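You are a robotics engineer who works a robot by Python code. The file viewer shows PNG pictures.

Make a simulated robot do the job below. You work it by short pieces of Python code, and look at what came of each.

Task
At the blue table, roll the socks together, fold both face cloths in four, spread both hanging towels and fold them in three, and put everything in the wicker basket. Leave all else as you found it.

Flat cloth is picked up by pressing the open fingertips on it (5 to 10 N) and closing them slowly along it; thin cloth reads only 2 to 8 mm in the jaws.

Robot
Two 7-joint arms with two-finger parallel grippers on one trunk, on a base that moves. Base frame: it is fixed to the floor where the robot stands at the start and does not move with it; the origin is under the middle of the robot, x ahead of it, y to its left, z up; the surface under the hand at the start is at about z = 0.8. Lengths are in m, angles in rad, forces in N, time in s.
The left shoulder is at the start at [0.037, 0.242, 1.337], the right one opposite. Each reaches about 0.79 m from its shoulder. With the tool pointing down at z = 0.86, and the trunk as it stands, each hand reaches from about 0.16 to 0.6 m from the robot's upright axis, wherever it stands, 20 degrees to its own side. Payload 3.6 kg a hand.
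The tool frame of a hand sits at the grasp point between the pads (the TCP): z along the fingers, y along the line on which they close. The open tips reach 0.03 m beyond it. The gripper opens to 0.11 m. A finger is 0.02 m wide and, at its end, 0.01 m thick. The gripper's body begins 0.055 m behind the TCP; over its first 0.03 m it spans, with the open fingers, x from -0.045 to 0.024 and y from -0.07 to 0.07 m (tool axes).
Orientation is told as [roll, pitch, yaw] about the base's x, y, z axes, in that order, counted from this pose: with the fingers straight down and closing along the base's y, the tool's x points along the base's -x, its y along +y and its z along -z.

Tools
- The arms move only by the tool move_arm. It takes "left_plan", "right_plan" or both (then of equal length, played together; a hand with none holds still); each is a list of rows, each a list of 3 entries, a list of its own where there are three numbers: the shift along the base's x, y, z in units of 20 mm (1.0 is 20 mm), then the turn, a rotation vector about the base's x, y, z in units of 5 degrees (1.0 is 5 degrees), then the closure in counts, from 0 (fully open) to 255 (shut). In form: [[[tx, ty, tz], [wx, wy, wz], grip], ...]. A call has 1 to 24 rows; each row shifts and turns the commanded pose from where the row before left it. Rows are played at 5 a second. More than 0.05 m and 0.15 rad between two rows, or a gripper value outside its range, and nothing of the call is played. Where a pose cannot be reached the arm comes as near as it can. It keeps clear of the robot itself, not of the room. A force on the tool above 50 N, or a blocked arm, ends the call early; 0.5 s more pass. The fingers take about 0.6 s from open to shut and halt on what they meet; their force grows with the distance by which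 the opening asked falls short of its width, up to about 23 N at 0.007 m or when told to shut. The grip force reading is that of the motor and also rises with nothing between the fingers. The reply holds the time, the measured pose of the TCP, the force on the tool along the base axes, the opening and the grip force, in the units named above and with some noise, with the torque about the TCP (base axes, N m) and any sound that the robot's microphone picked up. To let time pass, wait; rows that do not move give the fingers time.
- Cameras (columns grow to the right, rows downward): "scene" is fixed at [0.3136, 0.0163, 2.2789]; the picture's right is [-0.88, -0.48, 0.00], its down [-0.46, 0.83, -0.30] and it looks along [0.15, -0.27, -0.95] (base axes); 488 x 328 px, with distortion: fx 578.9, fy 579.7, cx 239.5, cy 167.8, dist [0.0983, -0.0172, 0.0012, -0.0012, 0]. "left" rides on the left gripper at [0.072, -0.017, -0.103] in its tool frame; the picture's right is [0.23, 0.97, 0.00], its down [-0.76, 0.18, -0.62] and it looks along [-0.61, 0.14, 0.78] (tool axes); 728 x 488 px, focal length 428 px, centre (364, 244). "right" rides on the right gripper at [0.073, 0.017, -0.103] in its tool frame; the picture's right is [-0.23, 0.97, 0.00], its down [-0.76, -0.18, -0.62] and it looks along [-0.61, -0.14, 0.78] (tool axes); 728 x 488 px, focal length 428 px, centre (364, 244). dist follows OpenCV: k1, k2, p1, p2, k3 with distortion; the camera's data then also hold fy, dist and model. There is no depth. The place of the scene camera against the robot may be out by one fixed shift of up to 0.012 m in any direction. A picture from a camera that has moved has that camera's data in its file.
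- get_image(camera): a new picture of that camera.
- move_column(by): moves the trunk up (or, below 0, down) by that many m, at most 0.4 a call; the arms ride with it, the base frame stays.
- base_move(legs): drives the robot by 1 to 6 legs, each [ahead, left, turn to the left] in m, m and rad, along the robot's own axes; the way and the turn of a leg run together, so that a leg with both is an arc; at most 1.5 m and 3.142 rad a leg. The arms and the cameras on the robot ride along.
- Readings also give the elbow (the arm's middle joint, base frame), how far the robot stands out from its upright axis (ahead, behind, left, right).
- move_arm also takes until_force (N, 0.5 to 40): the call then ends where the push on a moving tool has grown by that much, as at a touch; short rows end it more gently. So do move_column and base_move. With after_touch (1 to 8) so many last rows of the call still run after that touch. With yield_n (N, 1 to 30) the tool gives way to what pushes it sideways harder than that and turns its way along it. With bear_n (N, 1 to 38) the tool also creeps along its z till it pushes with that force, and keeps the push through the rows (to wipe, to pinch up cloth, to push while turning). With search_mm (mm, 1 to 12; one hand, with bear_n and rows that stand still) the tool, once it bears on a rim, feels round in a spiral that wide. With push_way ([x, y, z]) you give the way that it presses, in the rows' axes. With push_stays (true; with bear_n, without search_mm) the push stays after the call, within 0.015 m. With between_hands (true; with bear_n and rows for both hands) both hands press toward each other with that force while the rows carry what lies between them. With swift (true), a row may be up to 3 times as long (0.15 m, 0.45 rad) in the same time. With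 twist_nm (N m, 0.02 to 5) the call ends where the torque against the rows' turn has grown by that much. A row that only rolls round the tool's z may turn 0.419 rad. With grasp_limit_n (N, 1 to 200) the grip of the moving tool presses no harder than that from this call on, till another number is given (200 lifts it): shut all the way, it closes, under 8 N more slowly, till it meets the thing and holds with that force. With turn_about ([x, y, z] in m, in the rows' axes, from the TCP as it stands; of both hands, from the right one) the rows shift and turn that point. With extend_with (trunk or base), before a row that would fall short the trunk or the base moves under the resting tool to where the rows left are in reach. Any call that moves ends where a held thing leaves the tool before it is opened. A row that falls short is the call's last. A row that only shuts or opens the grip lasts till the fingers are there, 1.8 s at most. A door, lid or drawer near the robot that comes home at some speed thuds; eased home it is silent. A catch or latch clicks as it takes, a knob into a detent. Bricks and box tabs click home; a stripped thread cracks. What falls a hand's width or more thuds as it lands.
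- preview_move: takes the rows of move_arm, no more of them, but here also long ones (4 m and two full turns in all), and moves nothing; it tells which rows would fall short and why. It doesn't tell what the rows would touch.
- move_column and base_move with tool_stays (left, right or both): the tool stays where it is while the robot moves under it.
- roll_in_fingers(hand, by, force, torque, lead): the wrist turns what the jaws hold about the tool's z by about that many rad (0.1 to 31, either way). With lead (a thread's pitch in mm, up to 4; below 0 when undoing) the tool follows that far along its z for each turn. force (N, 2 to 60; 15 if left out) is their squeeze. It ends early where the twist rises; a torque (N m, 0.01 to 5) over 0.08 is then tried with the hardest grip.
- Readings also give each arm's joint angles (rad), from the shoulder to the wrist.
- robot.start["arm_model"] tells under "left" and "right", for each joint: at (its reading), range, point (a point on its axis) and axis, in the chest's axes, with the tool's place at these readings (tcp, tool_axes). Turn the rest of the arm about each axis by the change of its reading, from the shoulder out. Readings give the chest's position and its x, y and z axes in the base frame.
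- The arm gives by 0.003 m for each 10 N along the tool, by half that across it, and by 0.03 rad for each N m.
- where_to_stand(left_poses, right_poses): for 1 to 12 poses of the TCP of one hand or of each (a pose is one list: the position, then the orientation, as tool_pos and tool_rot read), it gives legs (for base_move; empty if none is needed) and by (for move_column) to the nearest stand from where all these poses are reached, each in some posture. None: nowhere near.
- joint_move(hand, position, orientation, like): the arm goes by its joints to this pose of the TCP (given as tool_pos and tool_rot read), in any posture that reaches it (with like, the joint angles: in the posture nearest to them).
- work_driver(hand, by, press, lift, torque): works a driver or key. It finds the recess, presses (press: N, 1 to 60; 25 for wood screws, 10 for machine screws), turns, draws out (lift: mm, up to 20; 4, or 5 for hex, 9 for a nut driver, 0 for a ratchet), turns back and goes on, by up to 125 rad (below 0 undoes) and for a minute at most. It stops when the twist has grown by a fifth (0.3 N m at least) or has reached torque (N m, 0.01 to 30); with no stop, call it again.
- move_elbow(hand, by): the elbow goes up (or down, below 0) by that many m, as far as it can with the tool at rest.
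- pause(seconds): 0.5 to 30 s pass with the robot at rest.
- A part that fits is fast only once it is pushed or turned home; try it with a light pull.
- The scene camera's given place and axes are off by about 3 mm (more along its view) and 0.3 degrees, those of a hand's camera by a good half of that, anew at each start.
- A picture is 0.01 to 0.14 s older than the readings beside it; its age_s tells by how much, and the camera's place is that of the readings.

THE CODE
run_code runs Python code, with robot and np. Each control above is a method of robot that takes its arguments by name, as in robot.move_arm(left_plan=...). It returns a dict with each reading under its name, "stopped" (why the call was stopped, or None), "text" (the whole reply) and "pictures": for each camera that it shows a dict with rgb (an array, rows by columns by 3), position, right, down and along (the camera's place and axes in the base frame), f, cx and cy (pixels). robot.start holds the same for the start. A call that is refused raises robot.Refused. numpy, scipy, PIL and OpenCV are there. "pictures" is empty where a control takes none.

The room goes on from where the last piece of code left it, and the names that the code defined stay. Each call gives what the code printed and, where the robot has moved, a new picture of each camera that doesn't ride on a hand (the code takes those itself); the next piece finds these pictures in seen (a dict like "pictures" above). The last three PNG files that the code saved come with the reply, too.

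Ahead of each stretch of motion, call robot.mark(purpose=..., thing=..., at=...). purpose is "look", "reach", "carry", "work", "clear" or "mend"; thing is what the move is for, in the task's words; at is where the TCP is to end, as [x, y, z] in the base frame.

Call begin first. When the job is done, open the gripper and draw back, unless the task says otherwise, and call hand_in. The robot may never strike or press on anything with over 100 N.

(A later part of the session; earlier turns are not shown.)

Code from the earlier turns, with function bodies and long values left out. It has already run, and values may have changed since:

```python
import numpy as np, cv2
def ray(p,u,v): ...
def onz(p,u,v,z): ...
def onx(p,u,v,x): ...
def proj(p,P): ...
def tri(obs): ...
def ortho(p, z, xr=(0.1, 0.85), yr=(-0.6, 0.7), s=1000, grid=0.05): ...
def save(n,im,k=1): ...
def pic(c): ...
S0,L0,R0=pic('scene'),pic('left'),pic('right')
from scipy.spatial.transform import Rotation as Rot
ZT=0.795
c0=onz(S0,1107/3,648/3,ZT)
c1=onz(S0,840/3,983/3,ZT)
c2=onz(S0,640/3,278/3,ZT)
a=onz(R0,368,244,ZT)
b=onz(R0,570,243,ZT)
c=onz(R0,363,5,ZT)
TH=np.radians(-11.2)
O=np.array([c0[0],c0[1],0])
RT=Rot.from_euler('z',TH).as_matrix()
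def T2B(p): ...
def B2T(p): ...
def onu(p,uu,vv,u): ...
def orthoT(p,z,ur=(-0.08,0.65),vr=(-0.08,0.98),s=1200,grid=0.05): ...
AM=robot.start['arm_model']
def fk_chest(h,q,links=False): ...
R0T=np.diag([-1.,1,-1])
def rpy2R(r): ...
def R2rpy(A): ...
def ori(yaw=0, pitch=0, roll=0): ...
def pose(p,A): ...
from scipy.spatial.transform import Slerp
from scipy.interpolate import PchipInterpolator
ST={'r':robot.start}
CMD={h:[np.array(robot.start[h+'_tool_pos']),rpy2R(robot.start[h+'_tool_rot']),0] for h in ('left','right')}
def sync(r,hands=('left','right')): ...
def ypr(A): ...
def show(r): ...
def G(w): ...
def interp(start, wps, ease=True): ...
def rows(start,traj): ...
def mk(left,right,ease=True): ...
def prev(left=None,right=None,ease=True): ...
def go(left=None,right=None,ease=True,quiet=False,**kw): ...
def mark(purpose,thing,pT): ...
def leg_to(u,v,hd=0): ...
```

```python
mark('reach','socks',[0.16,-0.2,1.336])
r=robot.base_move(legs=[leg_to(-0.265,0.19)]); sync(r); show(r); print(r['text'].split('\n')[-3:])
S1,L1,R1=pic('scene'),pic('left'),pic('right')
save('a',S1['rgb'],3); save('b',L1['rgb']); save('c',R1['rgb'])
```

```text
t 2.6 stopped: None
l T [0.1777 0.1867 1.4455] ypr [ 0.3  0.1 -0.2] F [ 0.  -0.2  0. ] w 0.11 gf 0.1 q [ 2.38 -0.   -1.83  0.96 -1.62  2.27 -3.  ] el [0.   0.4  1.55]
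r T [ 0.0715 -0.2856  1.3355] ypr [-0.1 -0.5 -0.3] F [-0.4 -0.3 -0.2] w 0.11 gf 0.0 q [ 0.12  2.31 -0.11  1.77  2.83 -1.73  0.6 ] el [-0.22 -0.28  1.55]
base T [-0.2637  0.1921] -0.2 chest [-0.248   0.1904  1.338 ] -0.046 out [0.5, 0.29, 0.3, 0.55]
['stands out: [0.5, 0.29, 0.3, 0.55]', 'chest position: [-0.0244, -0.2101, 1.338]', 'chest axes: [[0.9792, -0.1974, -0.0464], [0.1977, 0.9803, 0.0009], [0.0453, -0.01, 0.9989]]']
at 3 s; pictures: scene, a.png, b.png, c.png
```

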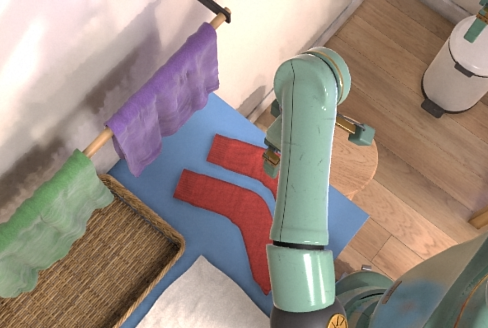

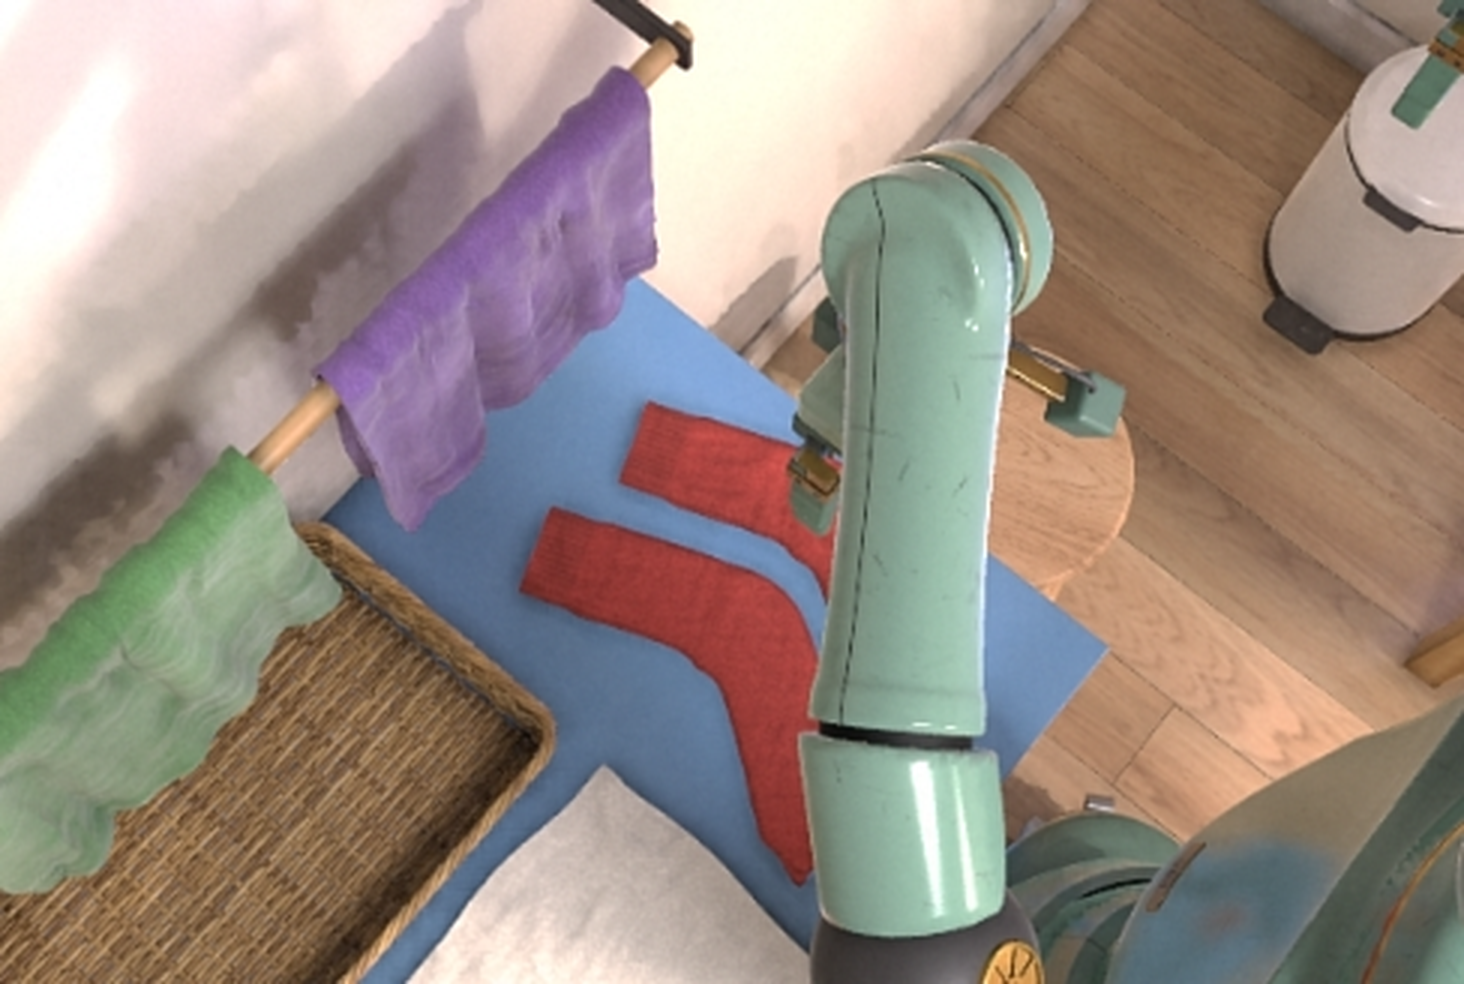

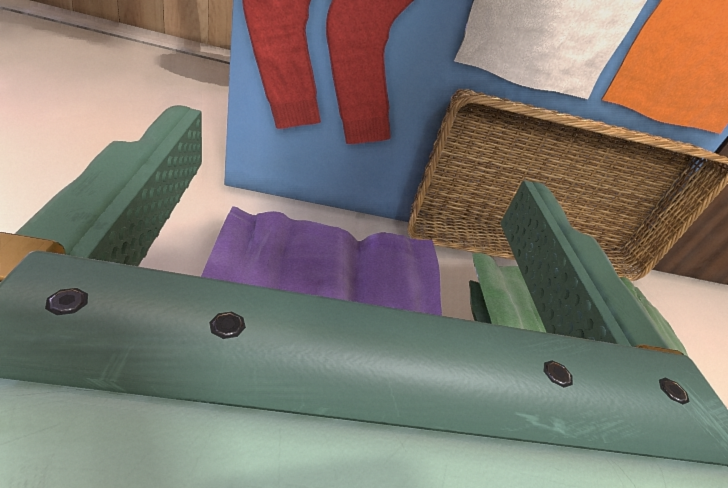

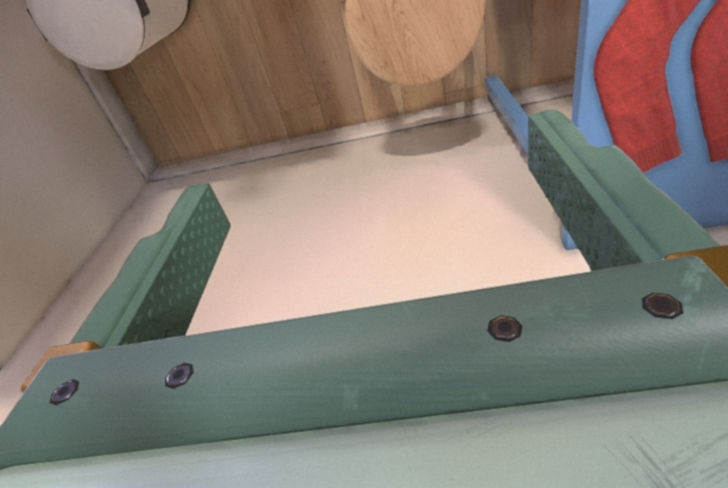

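```python
def triT(obs):
    P,e=tri(obs); return B2T(P).round(4),np.round(e,4)
print('purple BR',triT([(S1,657/3,265/3),(L1,233,207),(R0,430,291)]))
print('purple BL',triT([(S1,413/3,530/3),(L1,433,240)]))
print('green BR',triT([(S1,343/3,598/3),(L1,474,253),(L0,220,200)]))
print('basket near right',triT([(S1,553/3,725/3),(L1,459,91),(L0,254,38)]))
print('white far right',triT([(S1,604/3,766/3),(L1,455,61),(R0,620,59)]))
print('white far left',triT([(L0,406,73),(L1,590,98)]))
print('orange far right',triT([(L0,422,78),(L1,603,99)]))
print('cuffs',triT([(S1,649/3,402/3),(L1,277,129),(L0,66,39)]),triT([(S1,520/3,590/3),(L1,391,139),(L0,199,77)]))
mark('reach','socks',[0.07,-0.285,1.11])
r=robot.move_column(by=-0.22); sync(r); show(r)
S2,L2,R2=pic('scene'),pic('left'),pic('right')
save('a',S2['rgb'],3); save('b',L2['rgb']); save('c',R2['rgb'])
```

```text
purple BR (array([0.4463, 0.0708, 1.0759]), array([0.0031, 0.0064, 0.0037]))
purple BL (array([0.4363, 0.344 , 1.0879]), array([0.0015, 0.0015]))
green BR (array([0.4437, 0.4102, 1.0894]), array([0.0032, 0.0025, 0.0043]))
basket near right (array([0.3072, 0.369 , 0.8683]), array([0.0037, 0.0089, 0.0065]))
white far right (array([0.2682, 0.3608, 0.7961]), array([0.0022, 0.0059, 0.004 ]))
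white far left (array([0.2738, 0.6085, 0.8147]), array([0.0021, 0.0021]))
orange far right (array([0.2731, 0.6402, 0.8003]), array([0.002, 0.002]))
cuffs (array([0.4529, 0.0909, 0.8169]), array([0.0051, 0.0011, 0.0053])) (array([0.4224, 0.2954, 0.8203]), array([0.0038, 0.0009, 0.0044]))
t 5.8 stopped: None
l T [0.1772 0.1873 1.2268] ypr [ 0.3 -0.2 -0.2] F [ 0.1  0.  -0.2] w 0.11 gf 0.1 q [ 2.6   0.11 -1.72  1.26 -1.56  2.21 -2.74] el [0.05 0.44 1.34]
r T [ 0.0712 -0.2853  1.1168] ypr [ 0.  -0.4 -0.2] F [-0.1 -0.   0.1] w 0.11 gf 0.1 q [ 0.54  2.4  -0.34  1.94  2.85 -1.69  0.52] el [-0.22 -0.27  1.34]
base T [-0.2637  0.1921] -0.2 chest [-0.1873  0.1912  1.1183] -0.216 out [0.5, 0.29, 0.31, 0.54]
at 6 s; pictures: scene, a.png, b.png, c.png
```

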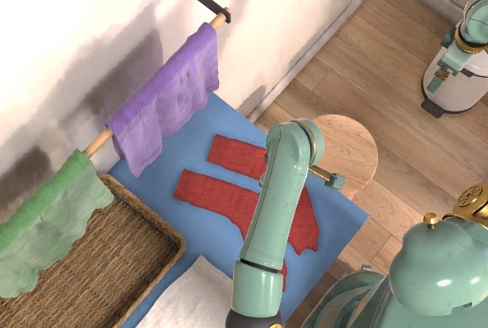

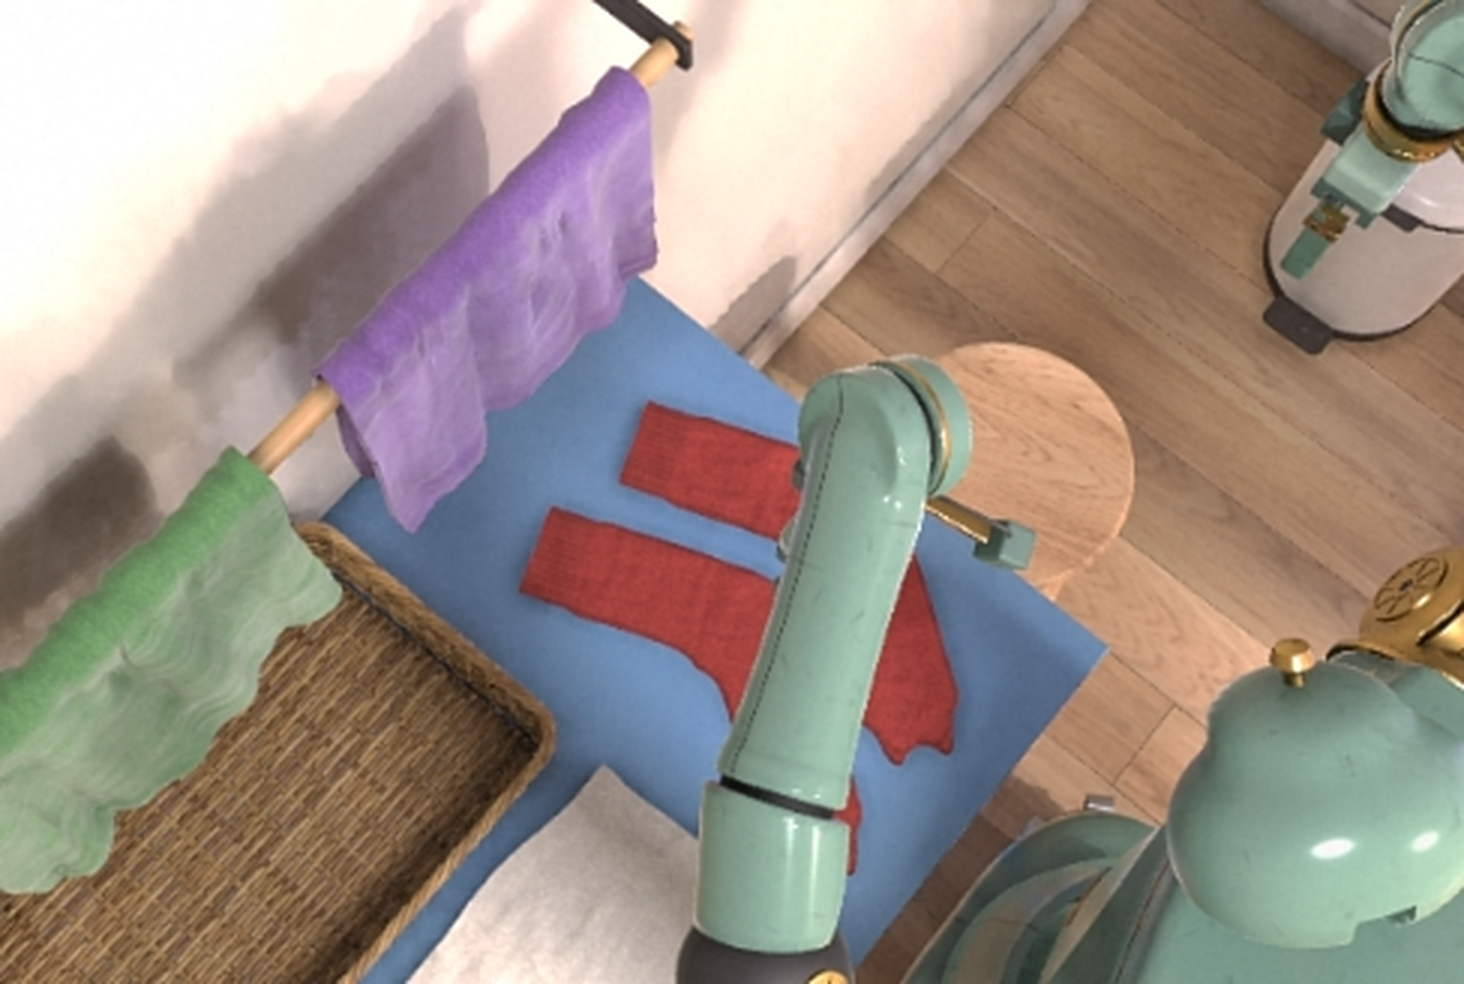

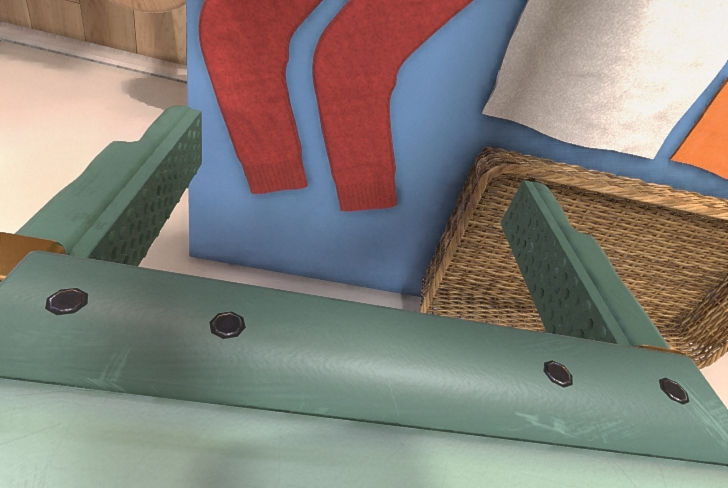

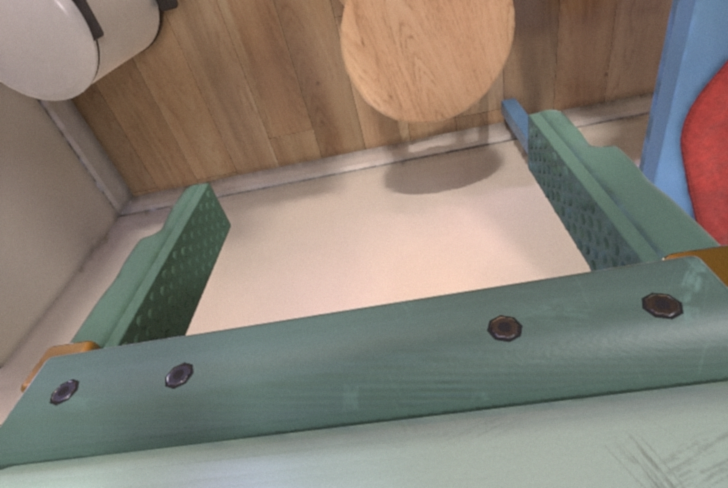

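```python
from scipy.optimize import least_squares
def chest(r=None):
    r=r or ST['r']; return np.array(r['chest position']),np.array(r['chest axes']).T
def fk(h,q,ch=None):
    c,C=ch or chest(); P,A,pts=fk_chest(h,q,True); return c+C@P,C@A,c+pts@C.T
def ik(h,pT,A,q0,elz=None,ch=None,wq=0.002):
    lo,hi=np.array(AM[h]['range']).T; P=T2B(pT); q0=np.clip(q0,lo+1e-3,hi-1e-3)
    def f(q):
        p,a,pts=fk(h,q,ch)
        res=[p-P,0.3*Rot.from_matrix(a@A.T).as_rotvec(),wq*(q-q0)*0.2]
        if elz is not None: res.append([0.1*(pts[3][2]-elz)])
        return np.concatenate(res)
    s=least_squares(f,q0,bounds=(lo,hi),xtol=1e-5,ftol=1e-6,max_nfev=60)
    p,a,pts=fk(h,s.x,ch)
    return s.x,np.linalg.norm(p-P),np.linalg.norm(Rot.from_matrix(a@A.T).as_rotvec()),B2T(pts[3])
def allik(h,pT,A,elz,n=25,ch=None):
    lo,hi=np.array(AM[h]['range']).T; rng=np.random.default_rng(0); out=[]
    for i in range(n):
        q,e,er,el=ik(h,pT,A,rng.uniform(lo,hi),elz,ch)
        if e<0.002 and er<0.01 and not any(np.abs(q-o[0]).max()<0.3 for o in out): out.append((q,el))
    return out
for h in ('left','right'):
    p,a,pts=fk(h,ST['r'][h+'_joint angles']); print(p-ST['r'][h+'_tool_pos'],B2T(pts[1]))
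for h,p,A in (('left',[0.115,0.145,0.85],ori(-31)),('right',[0.405,0.108,0.85],ori(18,12))):
    for q,el in allik(h,p,A,1.05): print(h,q.round(2),el.round(2))
_=prev(left=[(16,[0.115,0.145,0.90],ori(-31),G(0.05))],right=[(16,[0.39,0.10,0.90],ori(18,12),G(0.05))])
```

```text
[-0.0006  0.0003 -0.0001] [-0.1674  0.4332  1.1144]
[-0.0002  0.0008  0.0007] [-0.169  -0.0502  1.1143]
left [ 1.11  0.01 -1.18  1.84  2.86  2.78  2.92] [0.08 0.41 0.93]
left [ 1.59  0.1  -1.62  1.84 -2.39  1.89 -2.54] [0.14 0.43 1.05]
left [ 1.59  0.1  -1.62  1.84  1.96 -1.89  1.82] [0.14 0.43 1.05]
right [ 1.48  0.15 -1.19  0.94 -2.63  1.74  3.  ] [ 0.13 -0.07  1.03]
right [ 1.56  0.18 -1.39  0.94  1.71 -1.62  0.92] [ 0.14 -0.08  1.05]
right [ 1.19 -0.4   0.23  0.93  2.07  2.06  2.21] [0.09 0.06 0.98]
left rows 16 max step 0.031 0.034
right rows 16 max step 0.051 0.024
(every 1) right hand would fall short: row 12, 13, 14, 15, 16 (row 12: joint 1, 2 at its end (1 is at the shoulder); short by 0.027 m and 0.017 rad; another posture of the arm reaches the last pose; with extend_with the robot looks for a place from which the rows are in reach)
at 6 s; pictures: scene
```

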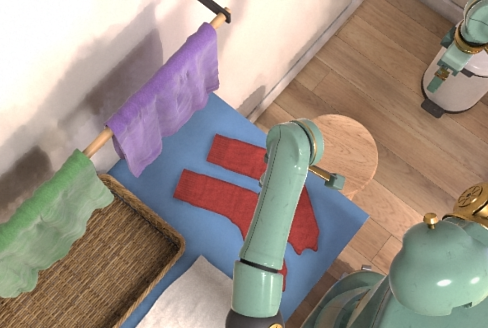

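```python
for nm,q0 in (('pos',[1.59,0.1,-1.62,1.84,-2.39,1.89,-2.54]),('neg',[1.59,0.1,-1.62,1.84,1.96,-1.89,1.82])):
    for p in ([0.115,0.145,0.85],[0.1,0.33,0.85],[0.3,0.33,0.85]):
        for yaw,pit in ((-90,0),(-45,0),(0,0),(45,0),(0,45),(0,80)):
            q,e,er,el=ik('left',p,ori(yaw,pit),np.array(q0),1.08); print(nm,p,yaw,pit,q.round(2),round(e,3),round(er,2),el.round(2))
def jpath(h,q1):
    q0=np.array(ST['r'][h+'_joint angles'])
    for s in np.linspace(0,1,9):
        p,a,pts=fk(h,q0+s*(np.array(q1)-q0)); print(B2T(p).round(2),'wr',B2T(pts[5]).round(2),'el',B2T(pts[3]).round(2),'z',(a[:,2]@RT).round(2))
qr,e,er,el=ik('right',[0.39,0.10,0.91],ori(18,12),np.array([1.56,0.18,-1.39,0.94,1.71,-1.62,0.92]),1.1); print(qr,e,er); jpath('right',qr)
ql,e,er,el=ik('left',[0.115,0.145,0.91],ori(-31),np.array([1.59,0.1,-1.62,1.84,1.96,-1.89,1.82]),1.1); print(ql,e,er); jpath('left',ql)
```

```text
pos [0.115, 0.145, 0.85] -90 0 [ 2.25 -0.16 -2.23  1.95 -1.63  0.87 -3.  ] 0.017 0.08 [0.11 0.36 1.23]
pos [0.115, 0.145, 0.85] -45 0 [ 1.69  0.09 -1.72  1.84 -2.24  1.74 -2.69] 0.0 0.0 [0.14 0.43 1.08]
pos [0.115, 0.145, 0.85] 0 0 [ 1.69  0.09 -1.72  1.84 -2.24  1.74 -1.9 ] 0.0 0.0 [0.14 0.43 1.08]
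pos [0.115, 0.145, 0.85] 45 0 [ 1.69  0.09 -1.72  1.84 -2.24  1.74 -1.12] 0.0 0.0 [0.14 0.43 1.08]
pos [0.115, 0.145, 0.85] 0 45 [ 1.98 -0.26 -2.13  2.1  -2.86  1.91 -1.23] 0.0 0.0 [0.13 0.33 1.15]
pos [0.115, 0.145, 0.85] 0 80 [ 2.26 -0.4  -2.24  2.14 -2.86  1.98 -1.05] 0.07 0.29 [0.09 0.29 1.22]
pos [0.1, 0.33, 0.85] -90 0 [ 2.41  0.23 -2.57  2.35 -1.86  0.69 -3.  ] 0.01 0.04 [0.1  0.49 1.27]
pos [0.1, 0.33, 0.85] -45 0 [ 1.67  0.72 -1.73  2.31 -2.34  1.75 -2.85] 0.0 0.0 [0.08 0.62 1.08]
pos [0.1, 0.33, 0.85] 0 0 [ 1.67  0.72 -1.73  2.31 -2.34  1.75 -2.07] 0.0 0.0 [0.08 0.62 1.08]
pos [0.1, 0.33, 0.85] 45 0 [ 1.67  0.72 -1.73  2.31 -2.34  1.75 -1.28] 0.0 0.0 [0.08 0.62 1.08]
pos [0.1, 0.33, 0.85] 0 45 [ 2.32 -0.27 -2.57  2.51 -2.86  1.54 -0.57] 0.027 0.08 [0.1  0.33 1.24]
pos [0.1, 0.33, 0.85] 0 80 [ 2.36 -0.4  -2.48  2.51 -2.86  2.05 -0.66] 0.068 0.32 [0.08 0.29 1.25]
pos [0.3, 0.33, 0.85] -90 0 [ 2.26  0.22 -2.57  1.94 -1.98  0.67 -3.  ] 0.065 0.32 [0.12 0.49 1.23]
pos [0.3, 0.33, 0.85] -45 0 [ 2.14  0.33 -2.36  1.66 -1.6   1.02 -3.  ] 0.024 0.11 [0.12 0.51 1.2 ]
pos [0.3, 0.33, 0.85] 0 0 [ 1.68  0.49 -1.64  1.47 -2.19  1.73 -2.68] 0.0 0.0 [0.12 0.55 1.08]
pos [0.3, 0.33, 0.85] 45 0 [ 1.68  0.49 -1.64  1.47 -2.19  1.73 -1.89] 0.0 0.0 [0.12 0.55 1.08]
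pos [0.3, 0.33, 0.85] 0 45 [ 2.09  0.41 -2.39  2.   -2.86  1.19 -1.38] 0.002 0.01 [0.12 0.54 1.18]
pos [0.3, 0.33, 0.85] 0 80 [ 2.24 -0.16 -2.57  1.94 -2.86  1.61 -1.  ] 0.075 0.33 [0.12 0.37 1.23]
neg [0.115, 0.145, 0.85] -90 0 [ 1.69  0.09 -1.72  1.84  1.97 -1.74  0.74] 0.0 0.0 [0.14 0.43 1.08]
neg [0.115, 0.145, 0.85] -45 0 [ 1.69  0.09 -1.72  1.84  1.97 -1.74  1.52] 0.0 0.0 [0.14 0.43 1.08]
neg [0.115, 0.145, 0.85] 0 0 [ 1.69  0.09 -1.72  1.84  1.97 -1.74  2.31] 0.0 0.0 [0.14 0.43 1.08]
neg [0.115, 0.145, 0.85] 45 0 [ 1.85  0.05 -1.87  1.84  2.   -1.51  3.  ] 0.001 0.0 [0.15 0.42 1.13]
neg [0.115, 0.145, 0.85] 0 45 [ 1.44 -0.   -1.81  2.1   1.46 -2.51  3.  ] 0.006 0.02 [0.12 0.4  1.  ]
neg [0.115, 0.145, 0.85] 0 80 [ 1.01  0.01 -1.89  1.97  0.64 -2.86  2.9 ] 0.002 0.01 [0.05 0.41 0.89]
neg [0.1, 0.33, 0.85] -90 0 [ 1.67  0.72 -1.73  2.31  1.88 -1.75  0.59] 0.0 0.0 [0.08 0.62 1.08]
neg [0.1, 0.33, 0.85] -45 0 [ 1.67  0.72 -1.73  2.31  1.88 -1.75  1.37] 0.0 0.0 [0.08 0.62 1.08]
neg [0.1, 0.33, 0.85] 0 0 [ 1.67  0.72 -1.73  2.31  1.88 -1.75  2.16] 0.0 0.0 [0.08 0.62 1.08]
neg [0.1, 0.33, 0.85] 45 0 [ 1.67  0.72 -1.73  2.31  1.88 -1.75  2.94] 0.0 0.0 [0.08 0.62 1.08]
neg [0.1, 0.33, 0.85] 0 45 [ 1.65  0.47 -2.16  2.51  1.14 -2.25  3.  ] 0.027 0.03 [0.12 0.55 1.06]
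neg [0.1, 0.33, 0.85] 0 80 [ 1.14  0.59 -2.16  2.43  0.4  -2.79  3.  ] 0.002 0.0 [0.04 0.59 0.94]
neg [0.3, 0.33, 0.85] -90 0 [ 1.68  0.49 -1.64  1.47  2.02 -1.73 -0.05] 0.0 0.0 [0.12 0.55 1.08]
neg [0.3, 0.33, 0.85] -45 0 [ 1.68  0.49 -1.64  1.47  2.02 -1.73  0.74] 0.0 0.0 [0.12 0.55 1.08]
neg [0.3, 0.33, 0.85] 0 0 [ 1.68  0.49 -1.64  1.47  2.02 -1.73  1.53] 0.0 0.0 [0.12 0.55 1.08]
neg [0.3, 0.33, 0.85] 45 0 [ 1.68  0.49 -1.64  1.47  2.02 -1.73  2.31] 0.0 0.0 [0.12 0.55 1.08]
neg [0.3, 0.33, 0.85] 0 45 [ 1.69  0.63 -1.9   2.01  0.93 -1.48  2.13] 0.0 0.0 [0.1  0.59 1.08]
neg [0.3, 0.33, 0.85] 0 80 [ 1.74  0.42 -2.37  1.98  0.43 -1.94  2.93] 0.0 0.0 [0.12 0.54 1.08]
[ 1.7389  0.2735 -1.5451  1.1185  1.9133 -1.6525  1.0351] 3.469690957815372e-07 3.077109609018843e-07
[ 0.07 -0.28  1.12] wr [ 0.07 -0.28  1.31] el [-0.22 -0.27  1.34] z [-0.01 -0.01 -1.  ]
[ 0.09 -0.32  1.07] wr [ 0.07 -0.35  1.26] el [-0.22 -0.32  1.27] z [ 0.09  0.15 -0.98]
[ 0.12 -0.33  1.01] wr [ 0.09 -0.39  1.19] el [-0.2  -0.35  1.19] z [ 0.14  0.28 -0.95]
[ 0.17 -0.31  0.94] wr [ 0.14 -0.38  1.12] el [-0.15 -0.36  1.12] z [ 0.14  0.39 -0.91]
[ 0.22 -0.25  0.9 ] wr [ 0.2  -0.34  1.06] el [-0.08 -0.35  1.07] z [ 0.11  0.44 -0.89]
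[ 0.28 -0.17  0.87] wr [ 0.27 -0.26  1.04] el [-0.01 -0.31  1.04] z [ 0.05  0.44 -0.9 ]
[ 0.33 -0.08  0.86] wr [ 0.32 -0.15  1.04] el [ 0.06 -0.26  1.04] z [ 0.03  0.37 -0.93]
[0.37 0.01 0.88] wr [ 0.35 -0.03  1.06] el [ 0.11 -0.19  1.06] z [ 0.07  0.23 -0.97]
[0.39 0.1  0.91] wr [0.35 0.09 1.1 ] el [ 0.14 -0.11  1.1 ] z [ 0.2   0.06 -0.98]
[ 1.7427  0.0955 -1.5755  1.8697  2.1441 -1.9176  1.8556] 1.4947678486881778e-07 4.256078192128722e-07
[0.18 0.19 1.23] wr [0.18 0.19 1.42] el [0.05 0.44 1.34] z [-0. -0. -1.]
[0.16 0.11 1.19] wr [0.19 0.18 1.37] el [0.07 0.44 1.31] z [-0.18 -0.35 -0.92]
[0.13 0.03 1.2 ] wr [0.2  0.17 1.32] el [0.09 0.44 1.29] z [-0.34 -0.69 -0.63]
[ 0.14 -0.02  1.23] wr [0.19 0.16 1.27] el [0.11 0.44 1.26] z [-0.29 -0.92 -0.25]
[ 0.19 -0.04  1.22] wr [0.19 0.15 1.23] el [0.12 0.43 1.23] z [-0.   -1.   -0.04]
[ 0.24 -0.03  1.16] wr [0.17 0.15 1.19] el [0.13 0.43 1.2 ] z [ 0.33 -0.93 -0.16]
[0.24 0.01 1.05] wr [0.16 0.14 1.16] el [0.14 0.43 1.17] z [ 0.44 -0.72 -0.54]
[0.19 0.07 0.96] wr [0.14 0.14 1.13] el [0.15 0.43 1.13] z [ 0.27 -0.39 -0.88]
[0.12 0.14 0.91] wr [0.12 0.15 1.1 ] el [0.15 0.43 1.1 ] z [-0. -0. -1.]
at 6 s; pictures: none, as the robot has not moved
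```

```python
def jmove(h,pT,A,like):
    r=robot.joint_move(hand=h,position=[float(x) for x in T2B(pT)],orientation=[float(x) for x in R2rpy(A)],like=[float(x) for x in like]); sync(r,[h]); show(r); return r
mark('reach','socks',[0.115,0.145,0.93])
try:
    r=jmove('left',[0.115,0.145,0.93],ori(-31),ql)
    mark('reach','socks',[0.385,0.10,0.93])
    r=jmove('right',[0.385,0.10,0.93],ori(18,12),qr)
except robot.Refused as e: print(e)
def snap(k=1.0,sc=3):
    global S,L,R
    S,L,R=pic('scene'),pic('left'),pic('right')
    save('a',S['rgb'],sc); save('b',L['rgb'],k); save('c',R['rgb'],k)
snap(1.5)
```

```text
t 11.1 stopped: None
l T [0.1154 0.145  0.9293] ypr [-31.1   0.1   0. ] F [ 0.2 -0.1 -0.1] w 0.11 gf 0.0 q [ 1.83  0.1  -1.59  1.87  2.2  -1.87  1.83] el [0.15 0.43 1.13]
r T [ 0.0717 -0.2846  1.1159] ypr [ 0.  -0.5 -0.2] F [0.4 0.1 0.3] w 0.11 gf 0.1 q [ 0.54  2.4  -0.34  1.94  2.85 -1.69  0.53] el [-0.21 -0.27  1.34]
base T [-0.2637  0.1921] -0.2 chest [-0.1872  0.1914  1.1187] -0.216 out [0.47, 0.29, 0.31, 0.54]
t 15.6 stopped: None
l T [0.1157 0.145  0.9293] ypr [-31.1   0.2  -0. ] F [0. 0. 0.] w 0.11 gf 0.2 q [ 1.83  0.1  -1.59  1.87  2.2  -1.87  1.83] el [0.15 0.43 1.13]
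r T [0.3843 0.0995 0.9298] ypr [17.8 11.7  0.2] F [-0.1  0.1  0. ] w 0.11 gf 0.1 q [ 1.76  0.29 -1.51  1.16  1.95 -1.72  1.08] el [ 0.14 -0.11  1.11]
base T [-0.2637  0.1921] -0.2 chest [-0.1868  0.1913  1.1182] -0.216 out [0.68, 0.29, 0.31, 0.37]
at 16 s; pictures: scene, a.png, b.png, c.png
```

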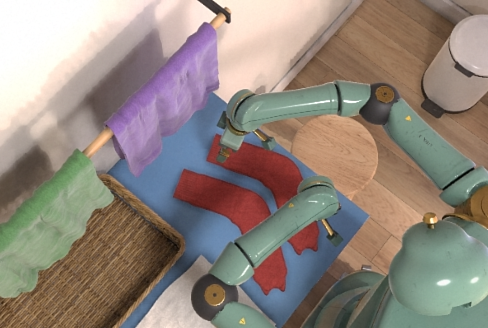

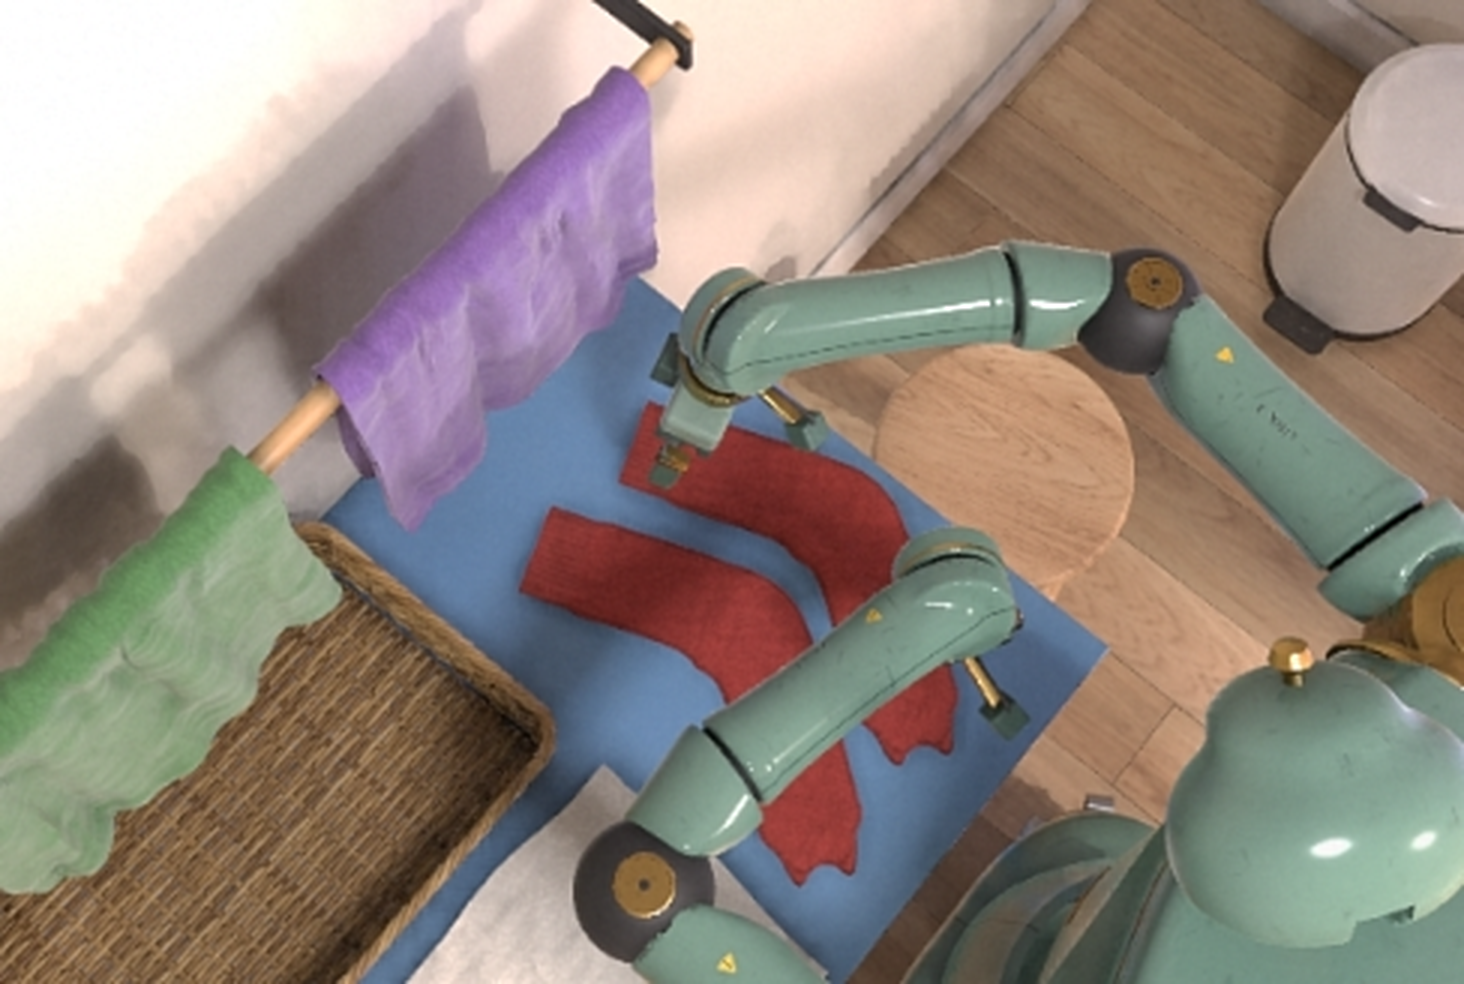

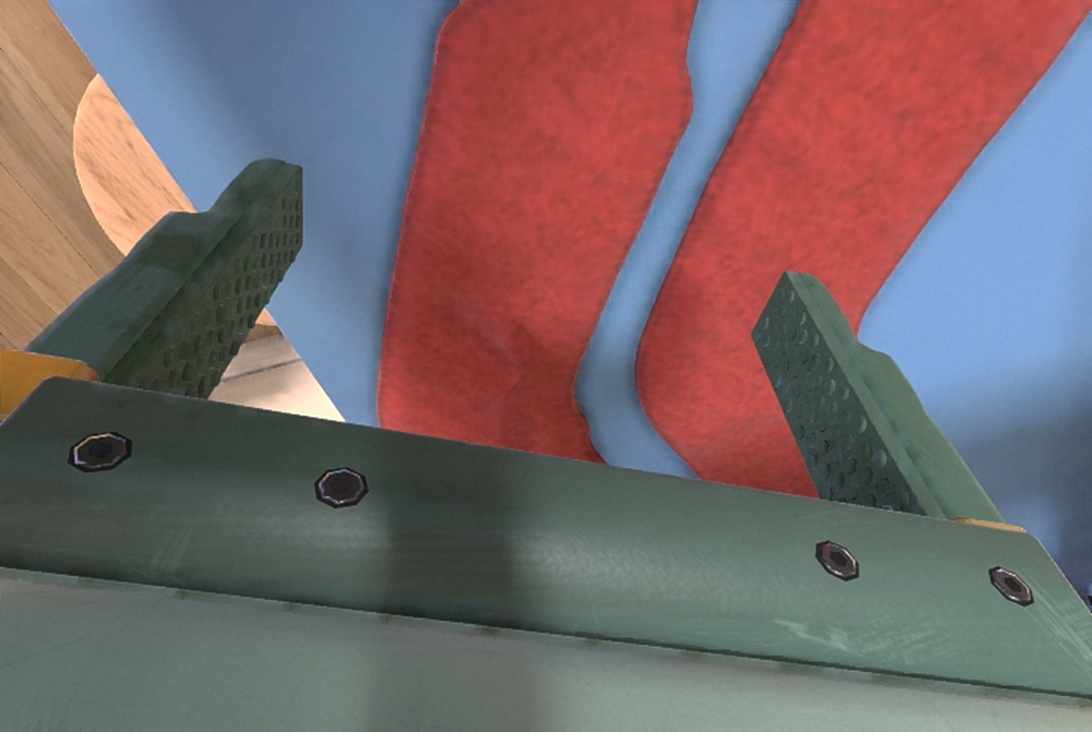

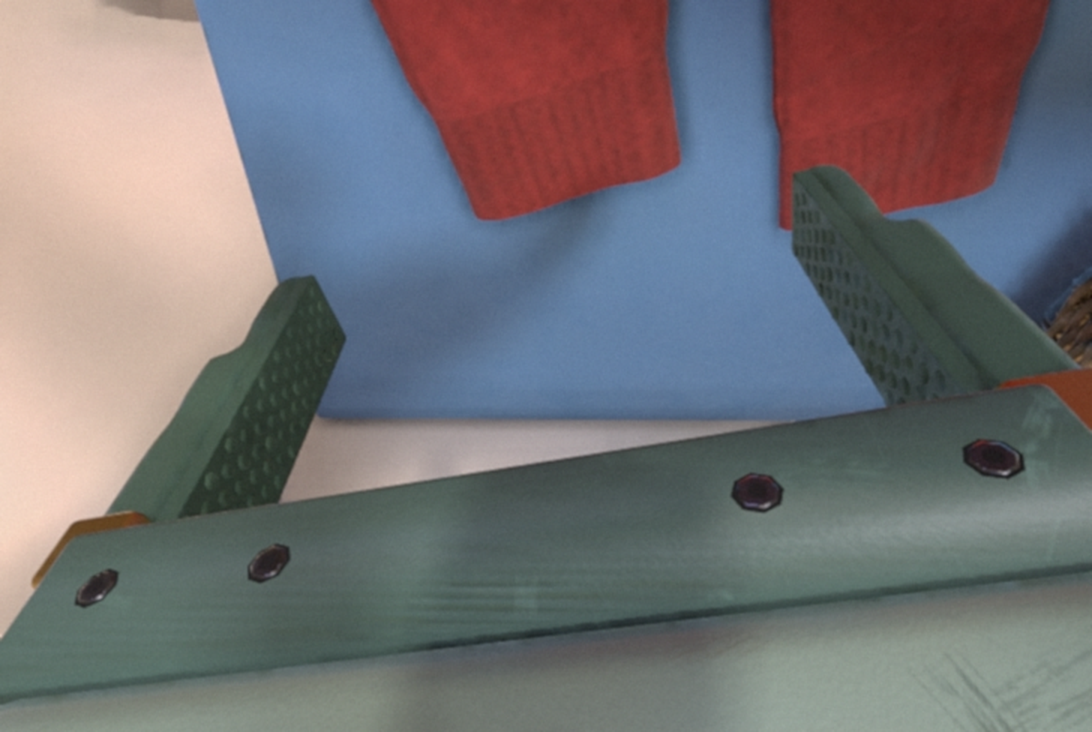

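```python
print(triT([(R,480/1.5,219/1.5),(L2,252,194),(S,649/3,402/3)]),triT([(R,679/1.5,165/1.5),(L2,307,187),(S,622/3,482/3)]),triT([(R,781/1.5,229/1.5),(L2,341,211),(S,553/3,507/3)]))
print('table corner',triT([(R,320/1.5,416/1.5),(L2,190,256),(R0,368,244)]))
a=orthoT(L,0.80,(0.0,0.5),(-0.03,0.36),2000); b=orthoT(R,0.80,(0.0,0.5),(-0.03,0.36),2000)
save('a',np.hstack([a,b]))
save('b',orthoT(S0,0.80,(0.0,0.5),(-0.03,0.36),2000))
```

```text
(array([0.4516, 0.0871, 0.8082]), array([0.0035, 0.0046, 0.0012])) (array([0.4208, 0.1607, 0.8102]), array([0.0031, 0.0048, 0.002 ])) (array([0.4552, 0.216 , 0.8005]), array([0.0031, 0.005 , 0.0022]))
table corner (array([ 0.6011, -0.0049,  0.7932]), array([0.0007, 0.0073, 0.008 ]))
at 16 s; pictures: a.png, b.png
```

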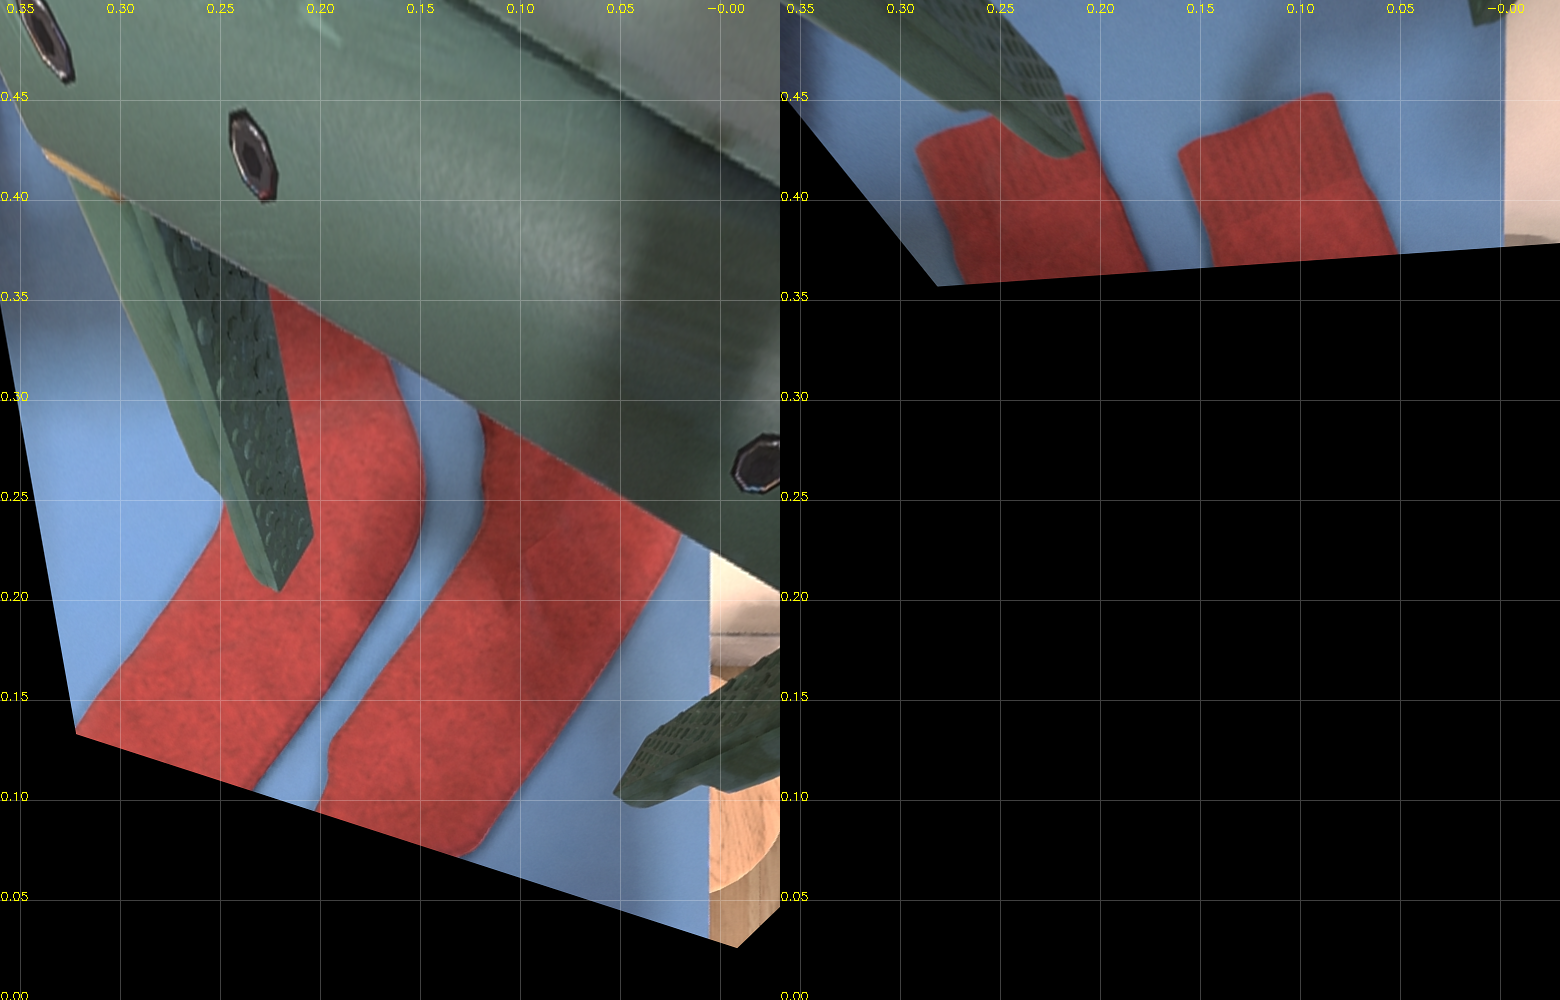

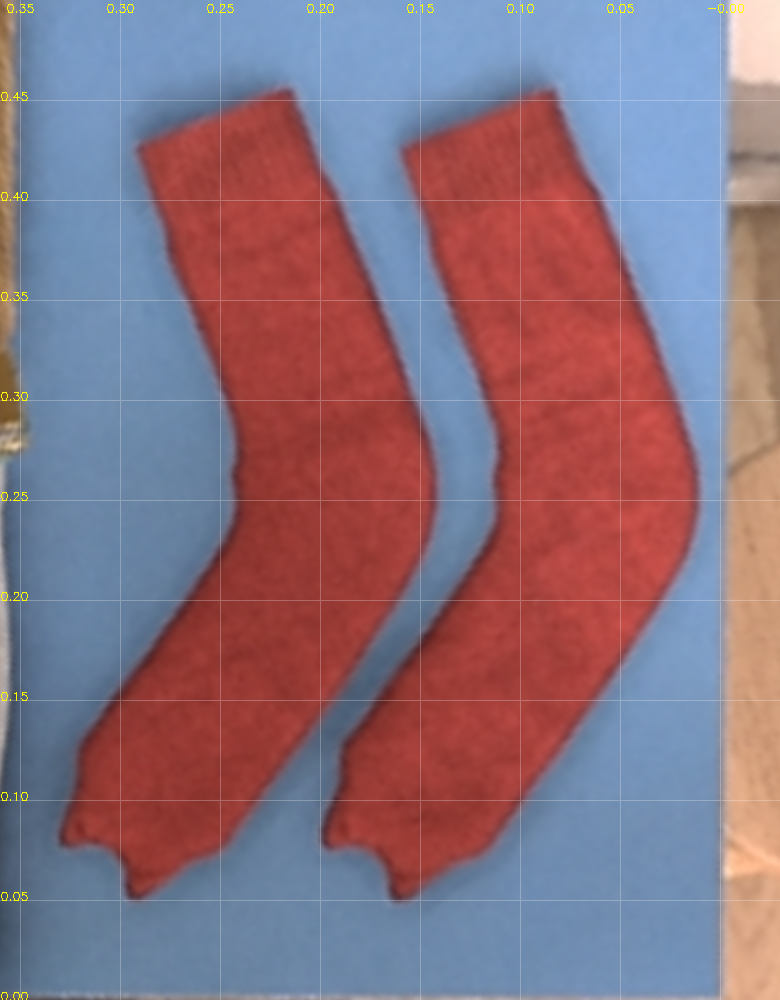

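```python
def tcp(tip,A): return np.array(tip,float)-0.03*(A[:,2]@RT)
AL=ori(-36); AR=ori(20,12)
pl=tcp([0.107,0.155,0.815],AL); pr=tcp([0.412,0.113,0.817],AR)
mark('reach','socks',pl-[0,0,0.015])
r=go(left=[(6,pl,AL,G(0.045))],right=[(6,pr,AR,G(0.045))],quiet=True)
r=go(left=[(6,pl-[0,0,0.03],None,None)],right=[(6,pr-[0,0,0.03],None,None)],ease=False,until_force=3)
snap(1.3,2)
```

```text
NOTE ["left joints allow a turn about the tool's z of: [5.061, -1.396]", "right joints allow a turn about the tool's z of: [2.094, -3.84]"]
NOTE ["left joints allow a turn about the tool's z of: [5.061, -1.396]", "right joints allow a turn about the tool's z of: [2.094, -3.84]", "stopped in row 5 (left hand): the force on the tool changed by as much as was asked; the commanded pose now lies on the row's line, as far along as the tool got"]
t 18.7 stopped: stopped in row 5 (left hand): the force on the tool changed by as much as was asked; the commanded pose now lies on the row's line, as far along as the tool got
l T [0.1072 0.1547 0.8318] ypr [-36.   -0.2   0.1] F [ 0.4 -0.5  1.6] w 0.0451 gf 0.1 q [ 1.6   0.12 -1.69  1.88  1.92 -1.81  1.72] el [0.14 0.44 1.05]
r T [0.4061 0.1115 0.8316] ypr [20.  12.3 -0.3] F [-0.7 -0.1  0.1] w 0.0451 gf 0.0 q [ 1.58  0.17 -1.5   0.91  1.74 -1.52  0.86] el [ 0.14 -0.07  1.05]
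base T [-0.2637  0.1921] -0.2 chest [-0.1868  0.1914  1.1182] -0.216 out [0.71, 0.29, 0.31, 0.33]
at 19 s; pictures: scene, a.png, b.png, c.png
```

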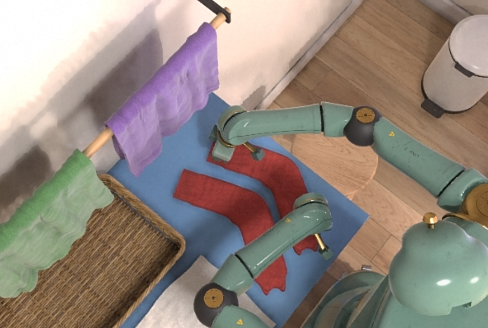

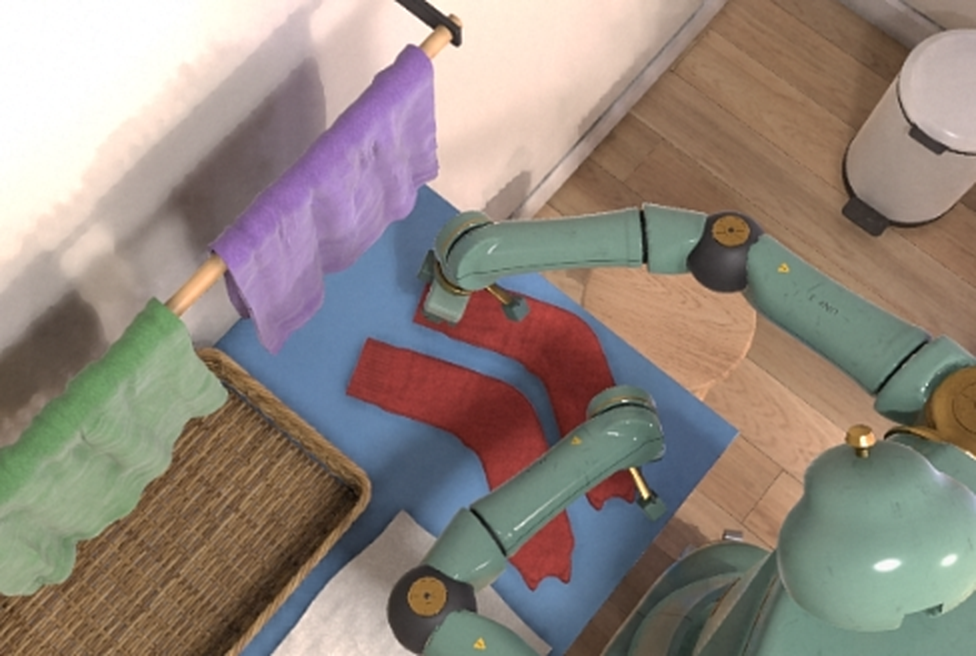

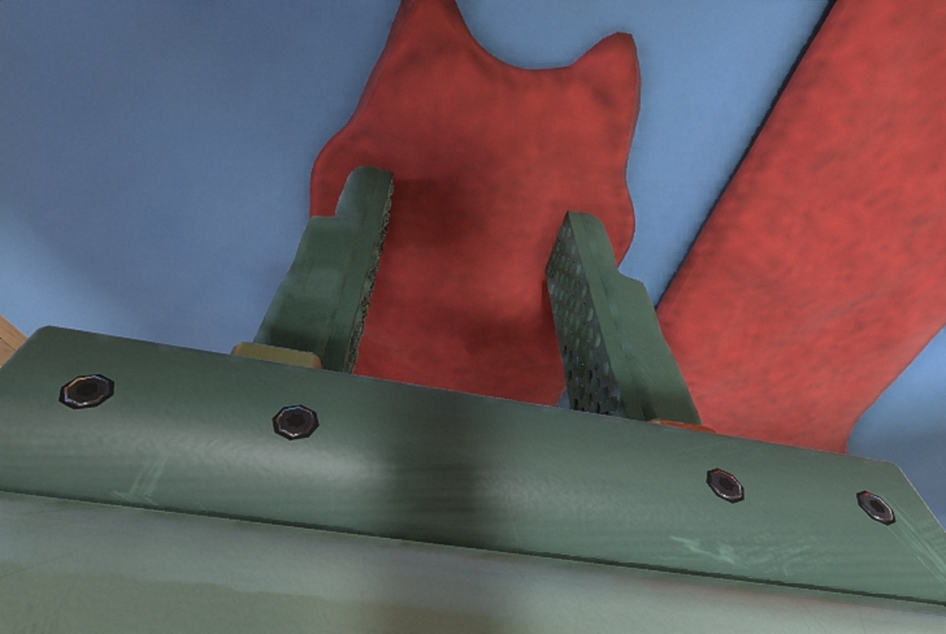

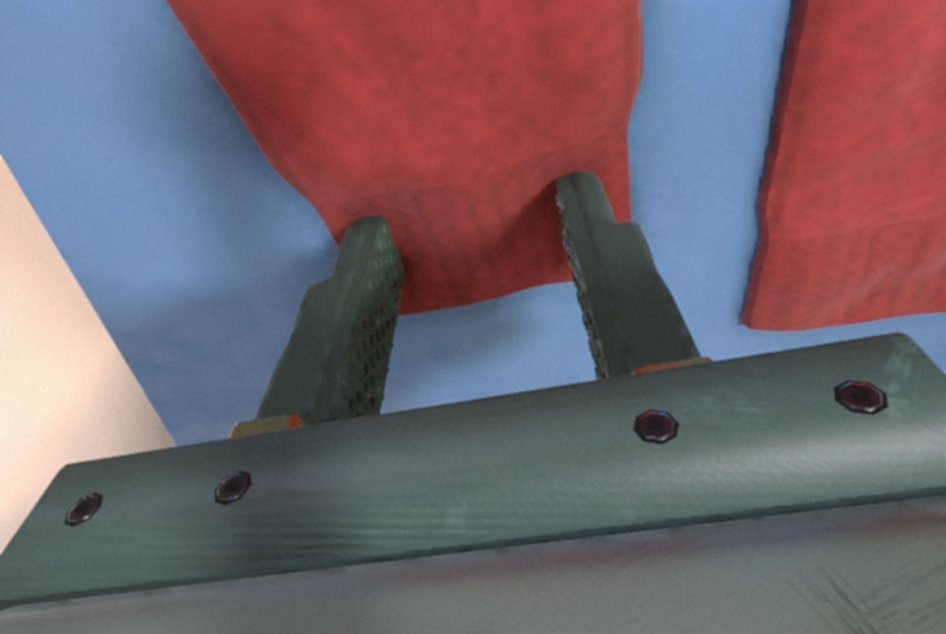

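```python
mark('reach','socks',B2T(CMD['left'][0]))
w=[(4,None,None,None),(8,None,None,255),(2,None,None,255)]
r=go(left=w,right=w,bear_n=7)
snap(1.3,2)
```

```text
NOTE ["left joints allow a turn about the tool's z of: [5.061, -1.396]", "right joints allow a turn about the tool's z of: [2.094, -3.84]"]
t 27.9 stopped: None
l T [0.1068 0.1547 0.8311] ypr [-36.    0.2   0. ] F [-0.4  0.9  9.3] w 0.0056 gf 2.2 q [ 1.6   0.12 -1.7   1.88  1.9  -1.8   1.72] el [0.14 0.44 1.05]
r T [0.4073 0.1119 0.8299] ypr [20.1 12.3 -0.2] F [-1.4 -0.2  5.7] w 0.0039 gf 22.8 q [ 1.57  0.15 -1.5   0.88  1.74 -1.51  0.84] el [ 0.14 -0.07  1.05]
base T [-0.2637  0.1921] -0.2 chest [-0.188   0.1915  1.1185] -0.215 out [0.71, 0.29, 0.31, 0.33]
at 28 s; pictures: scene, a.png, b.png, c.png
```

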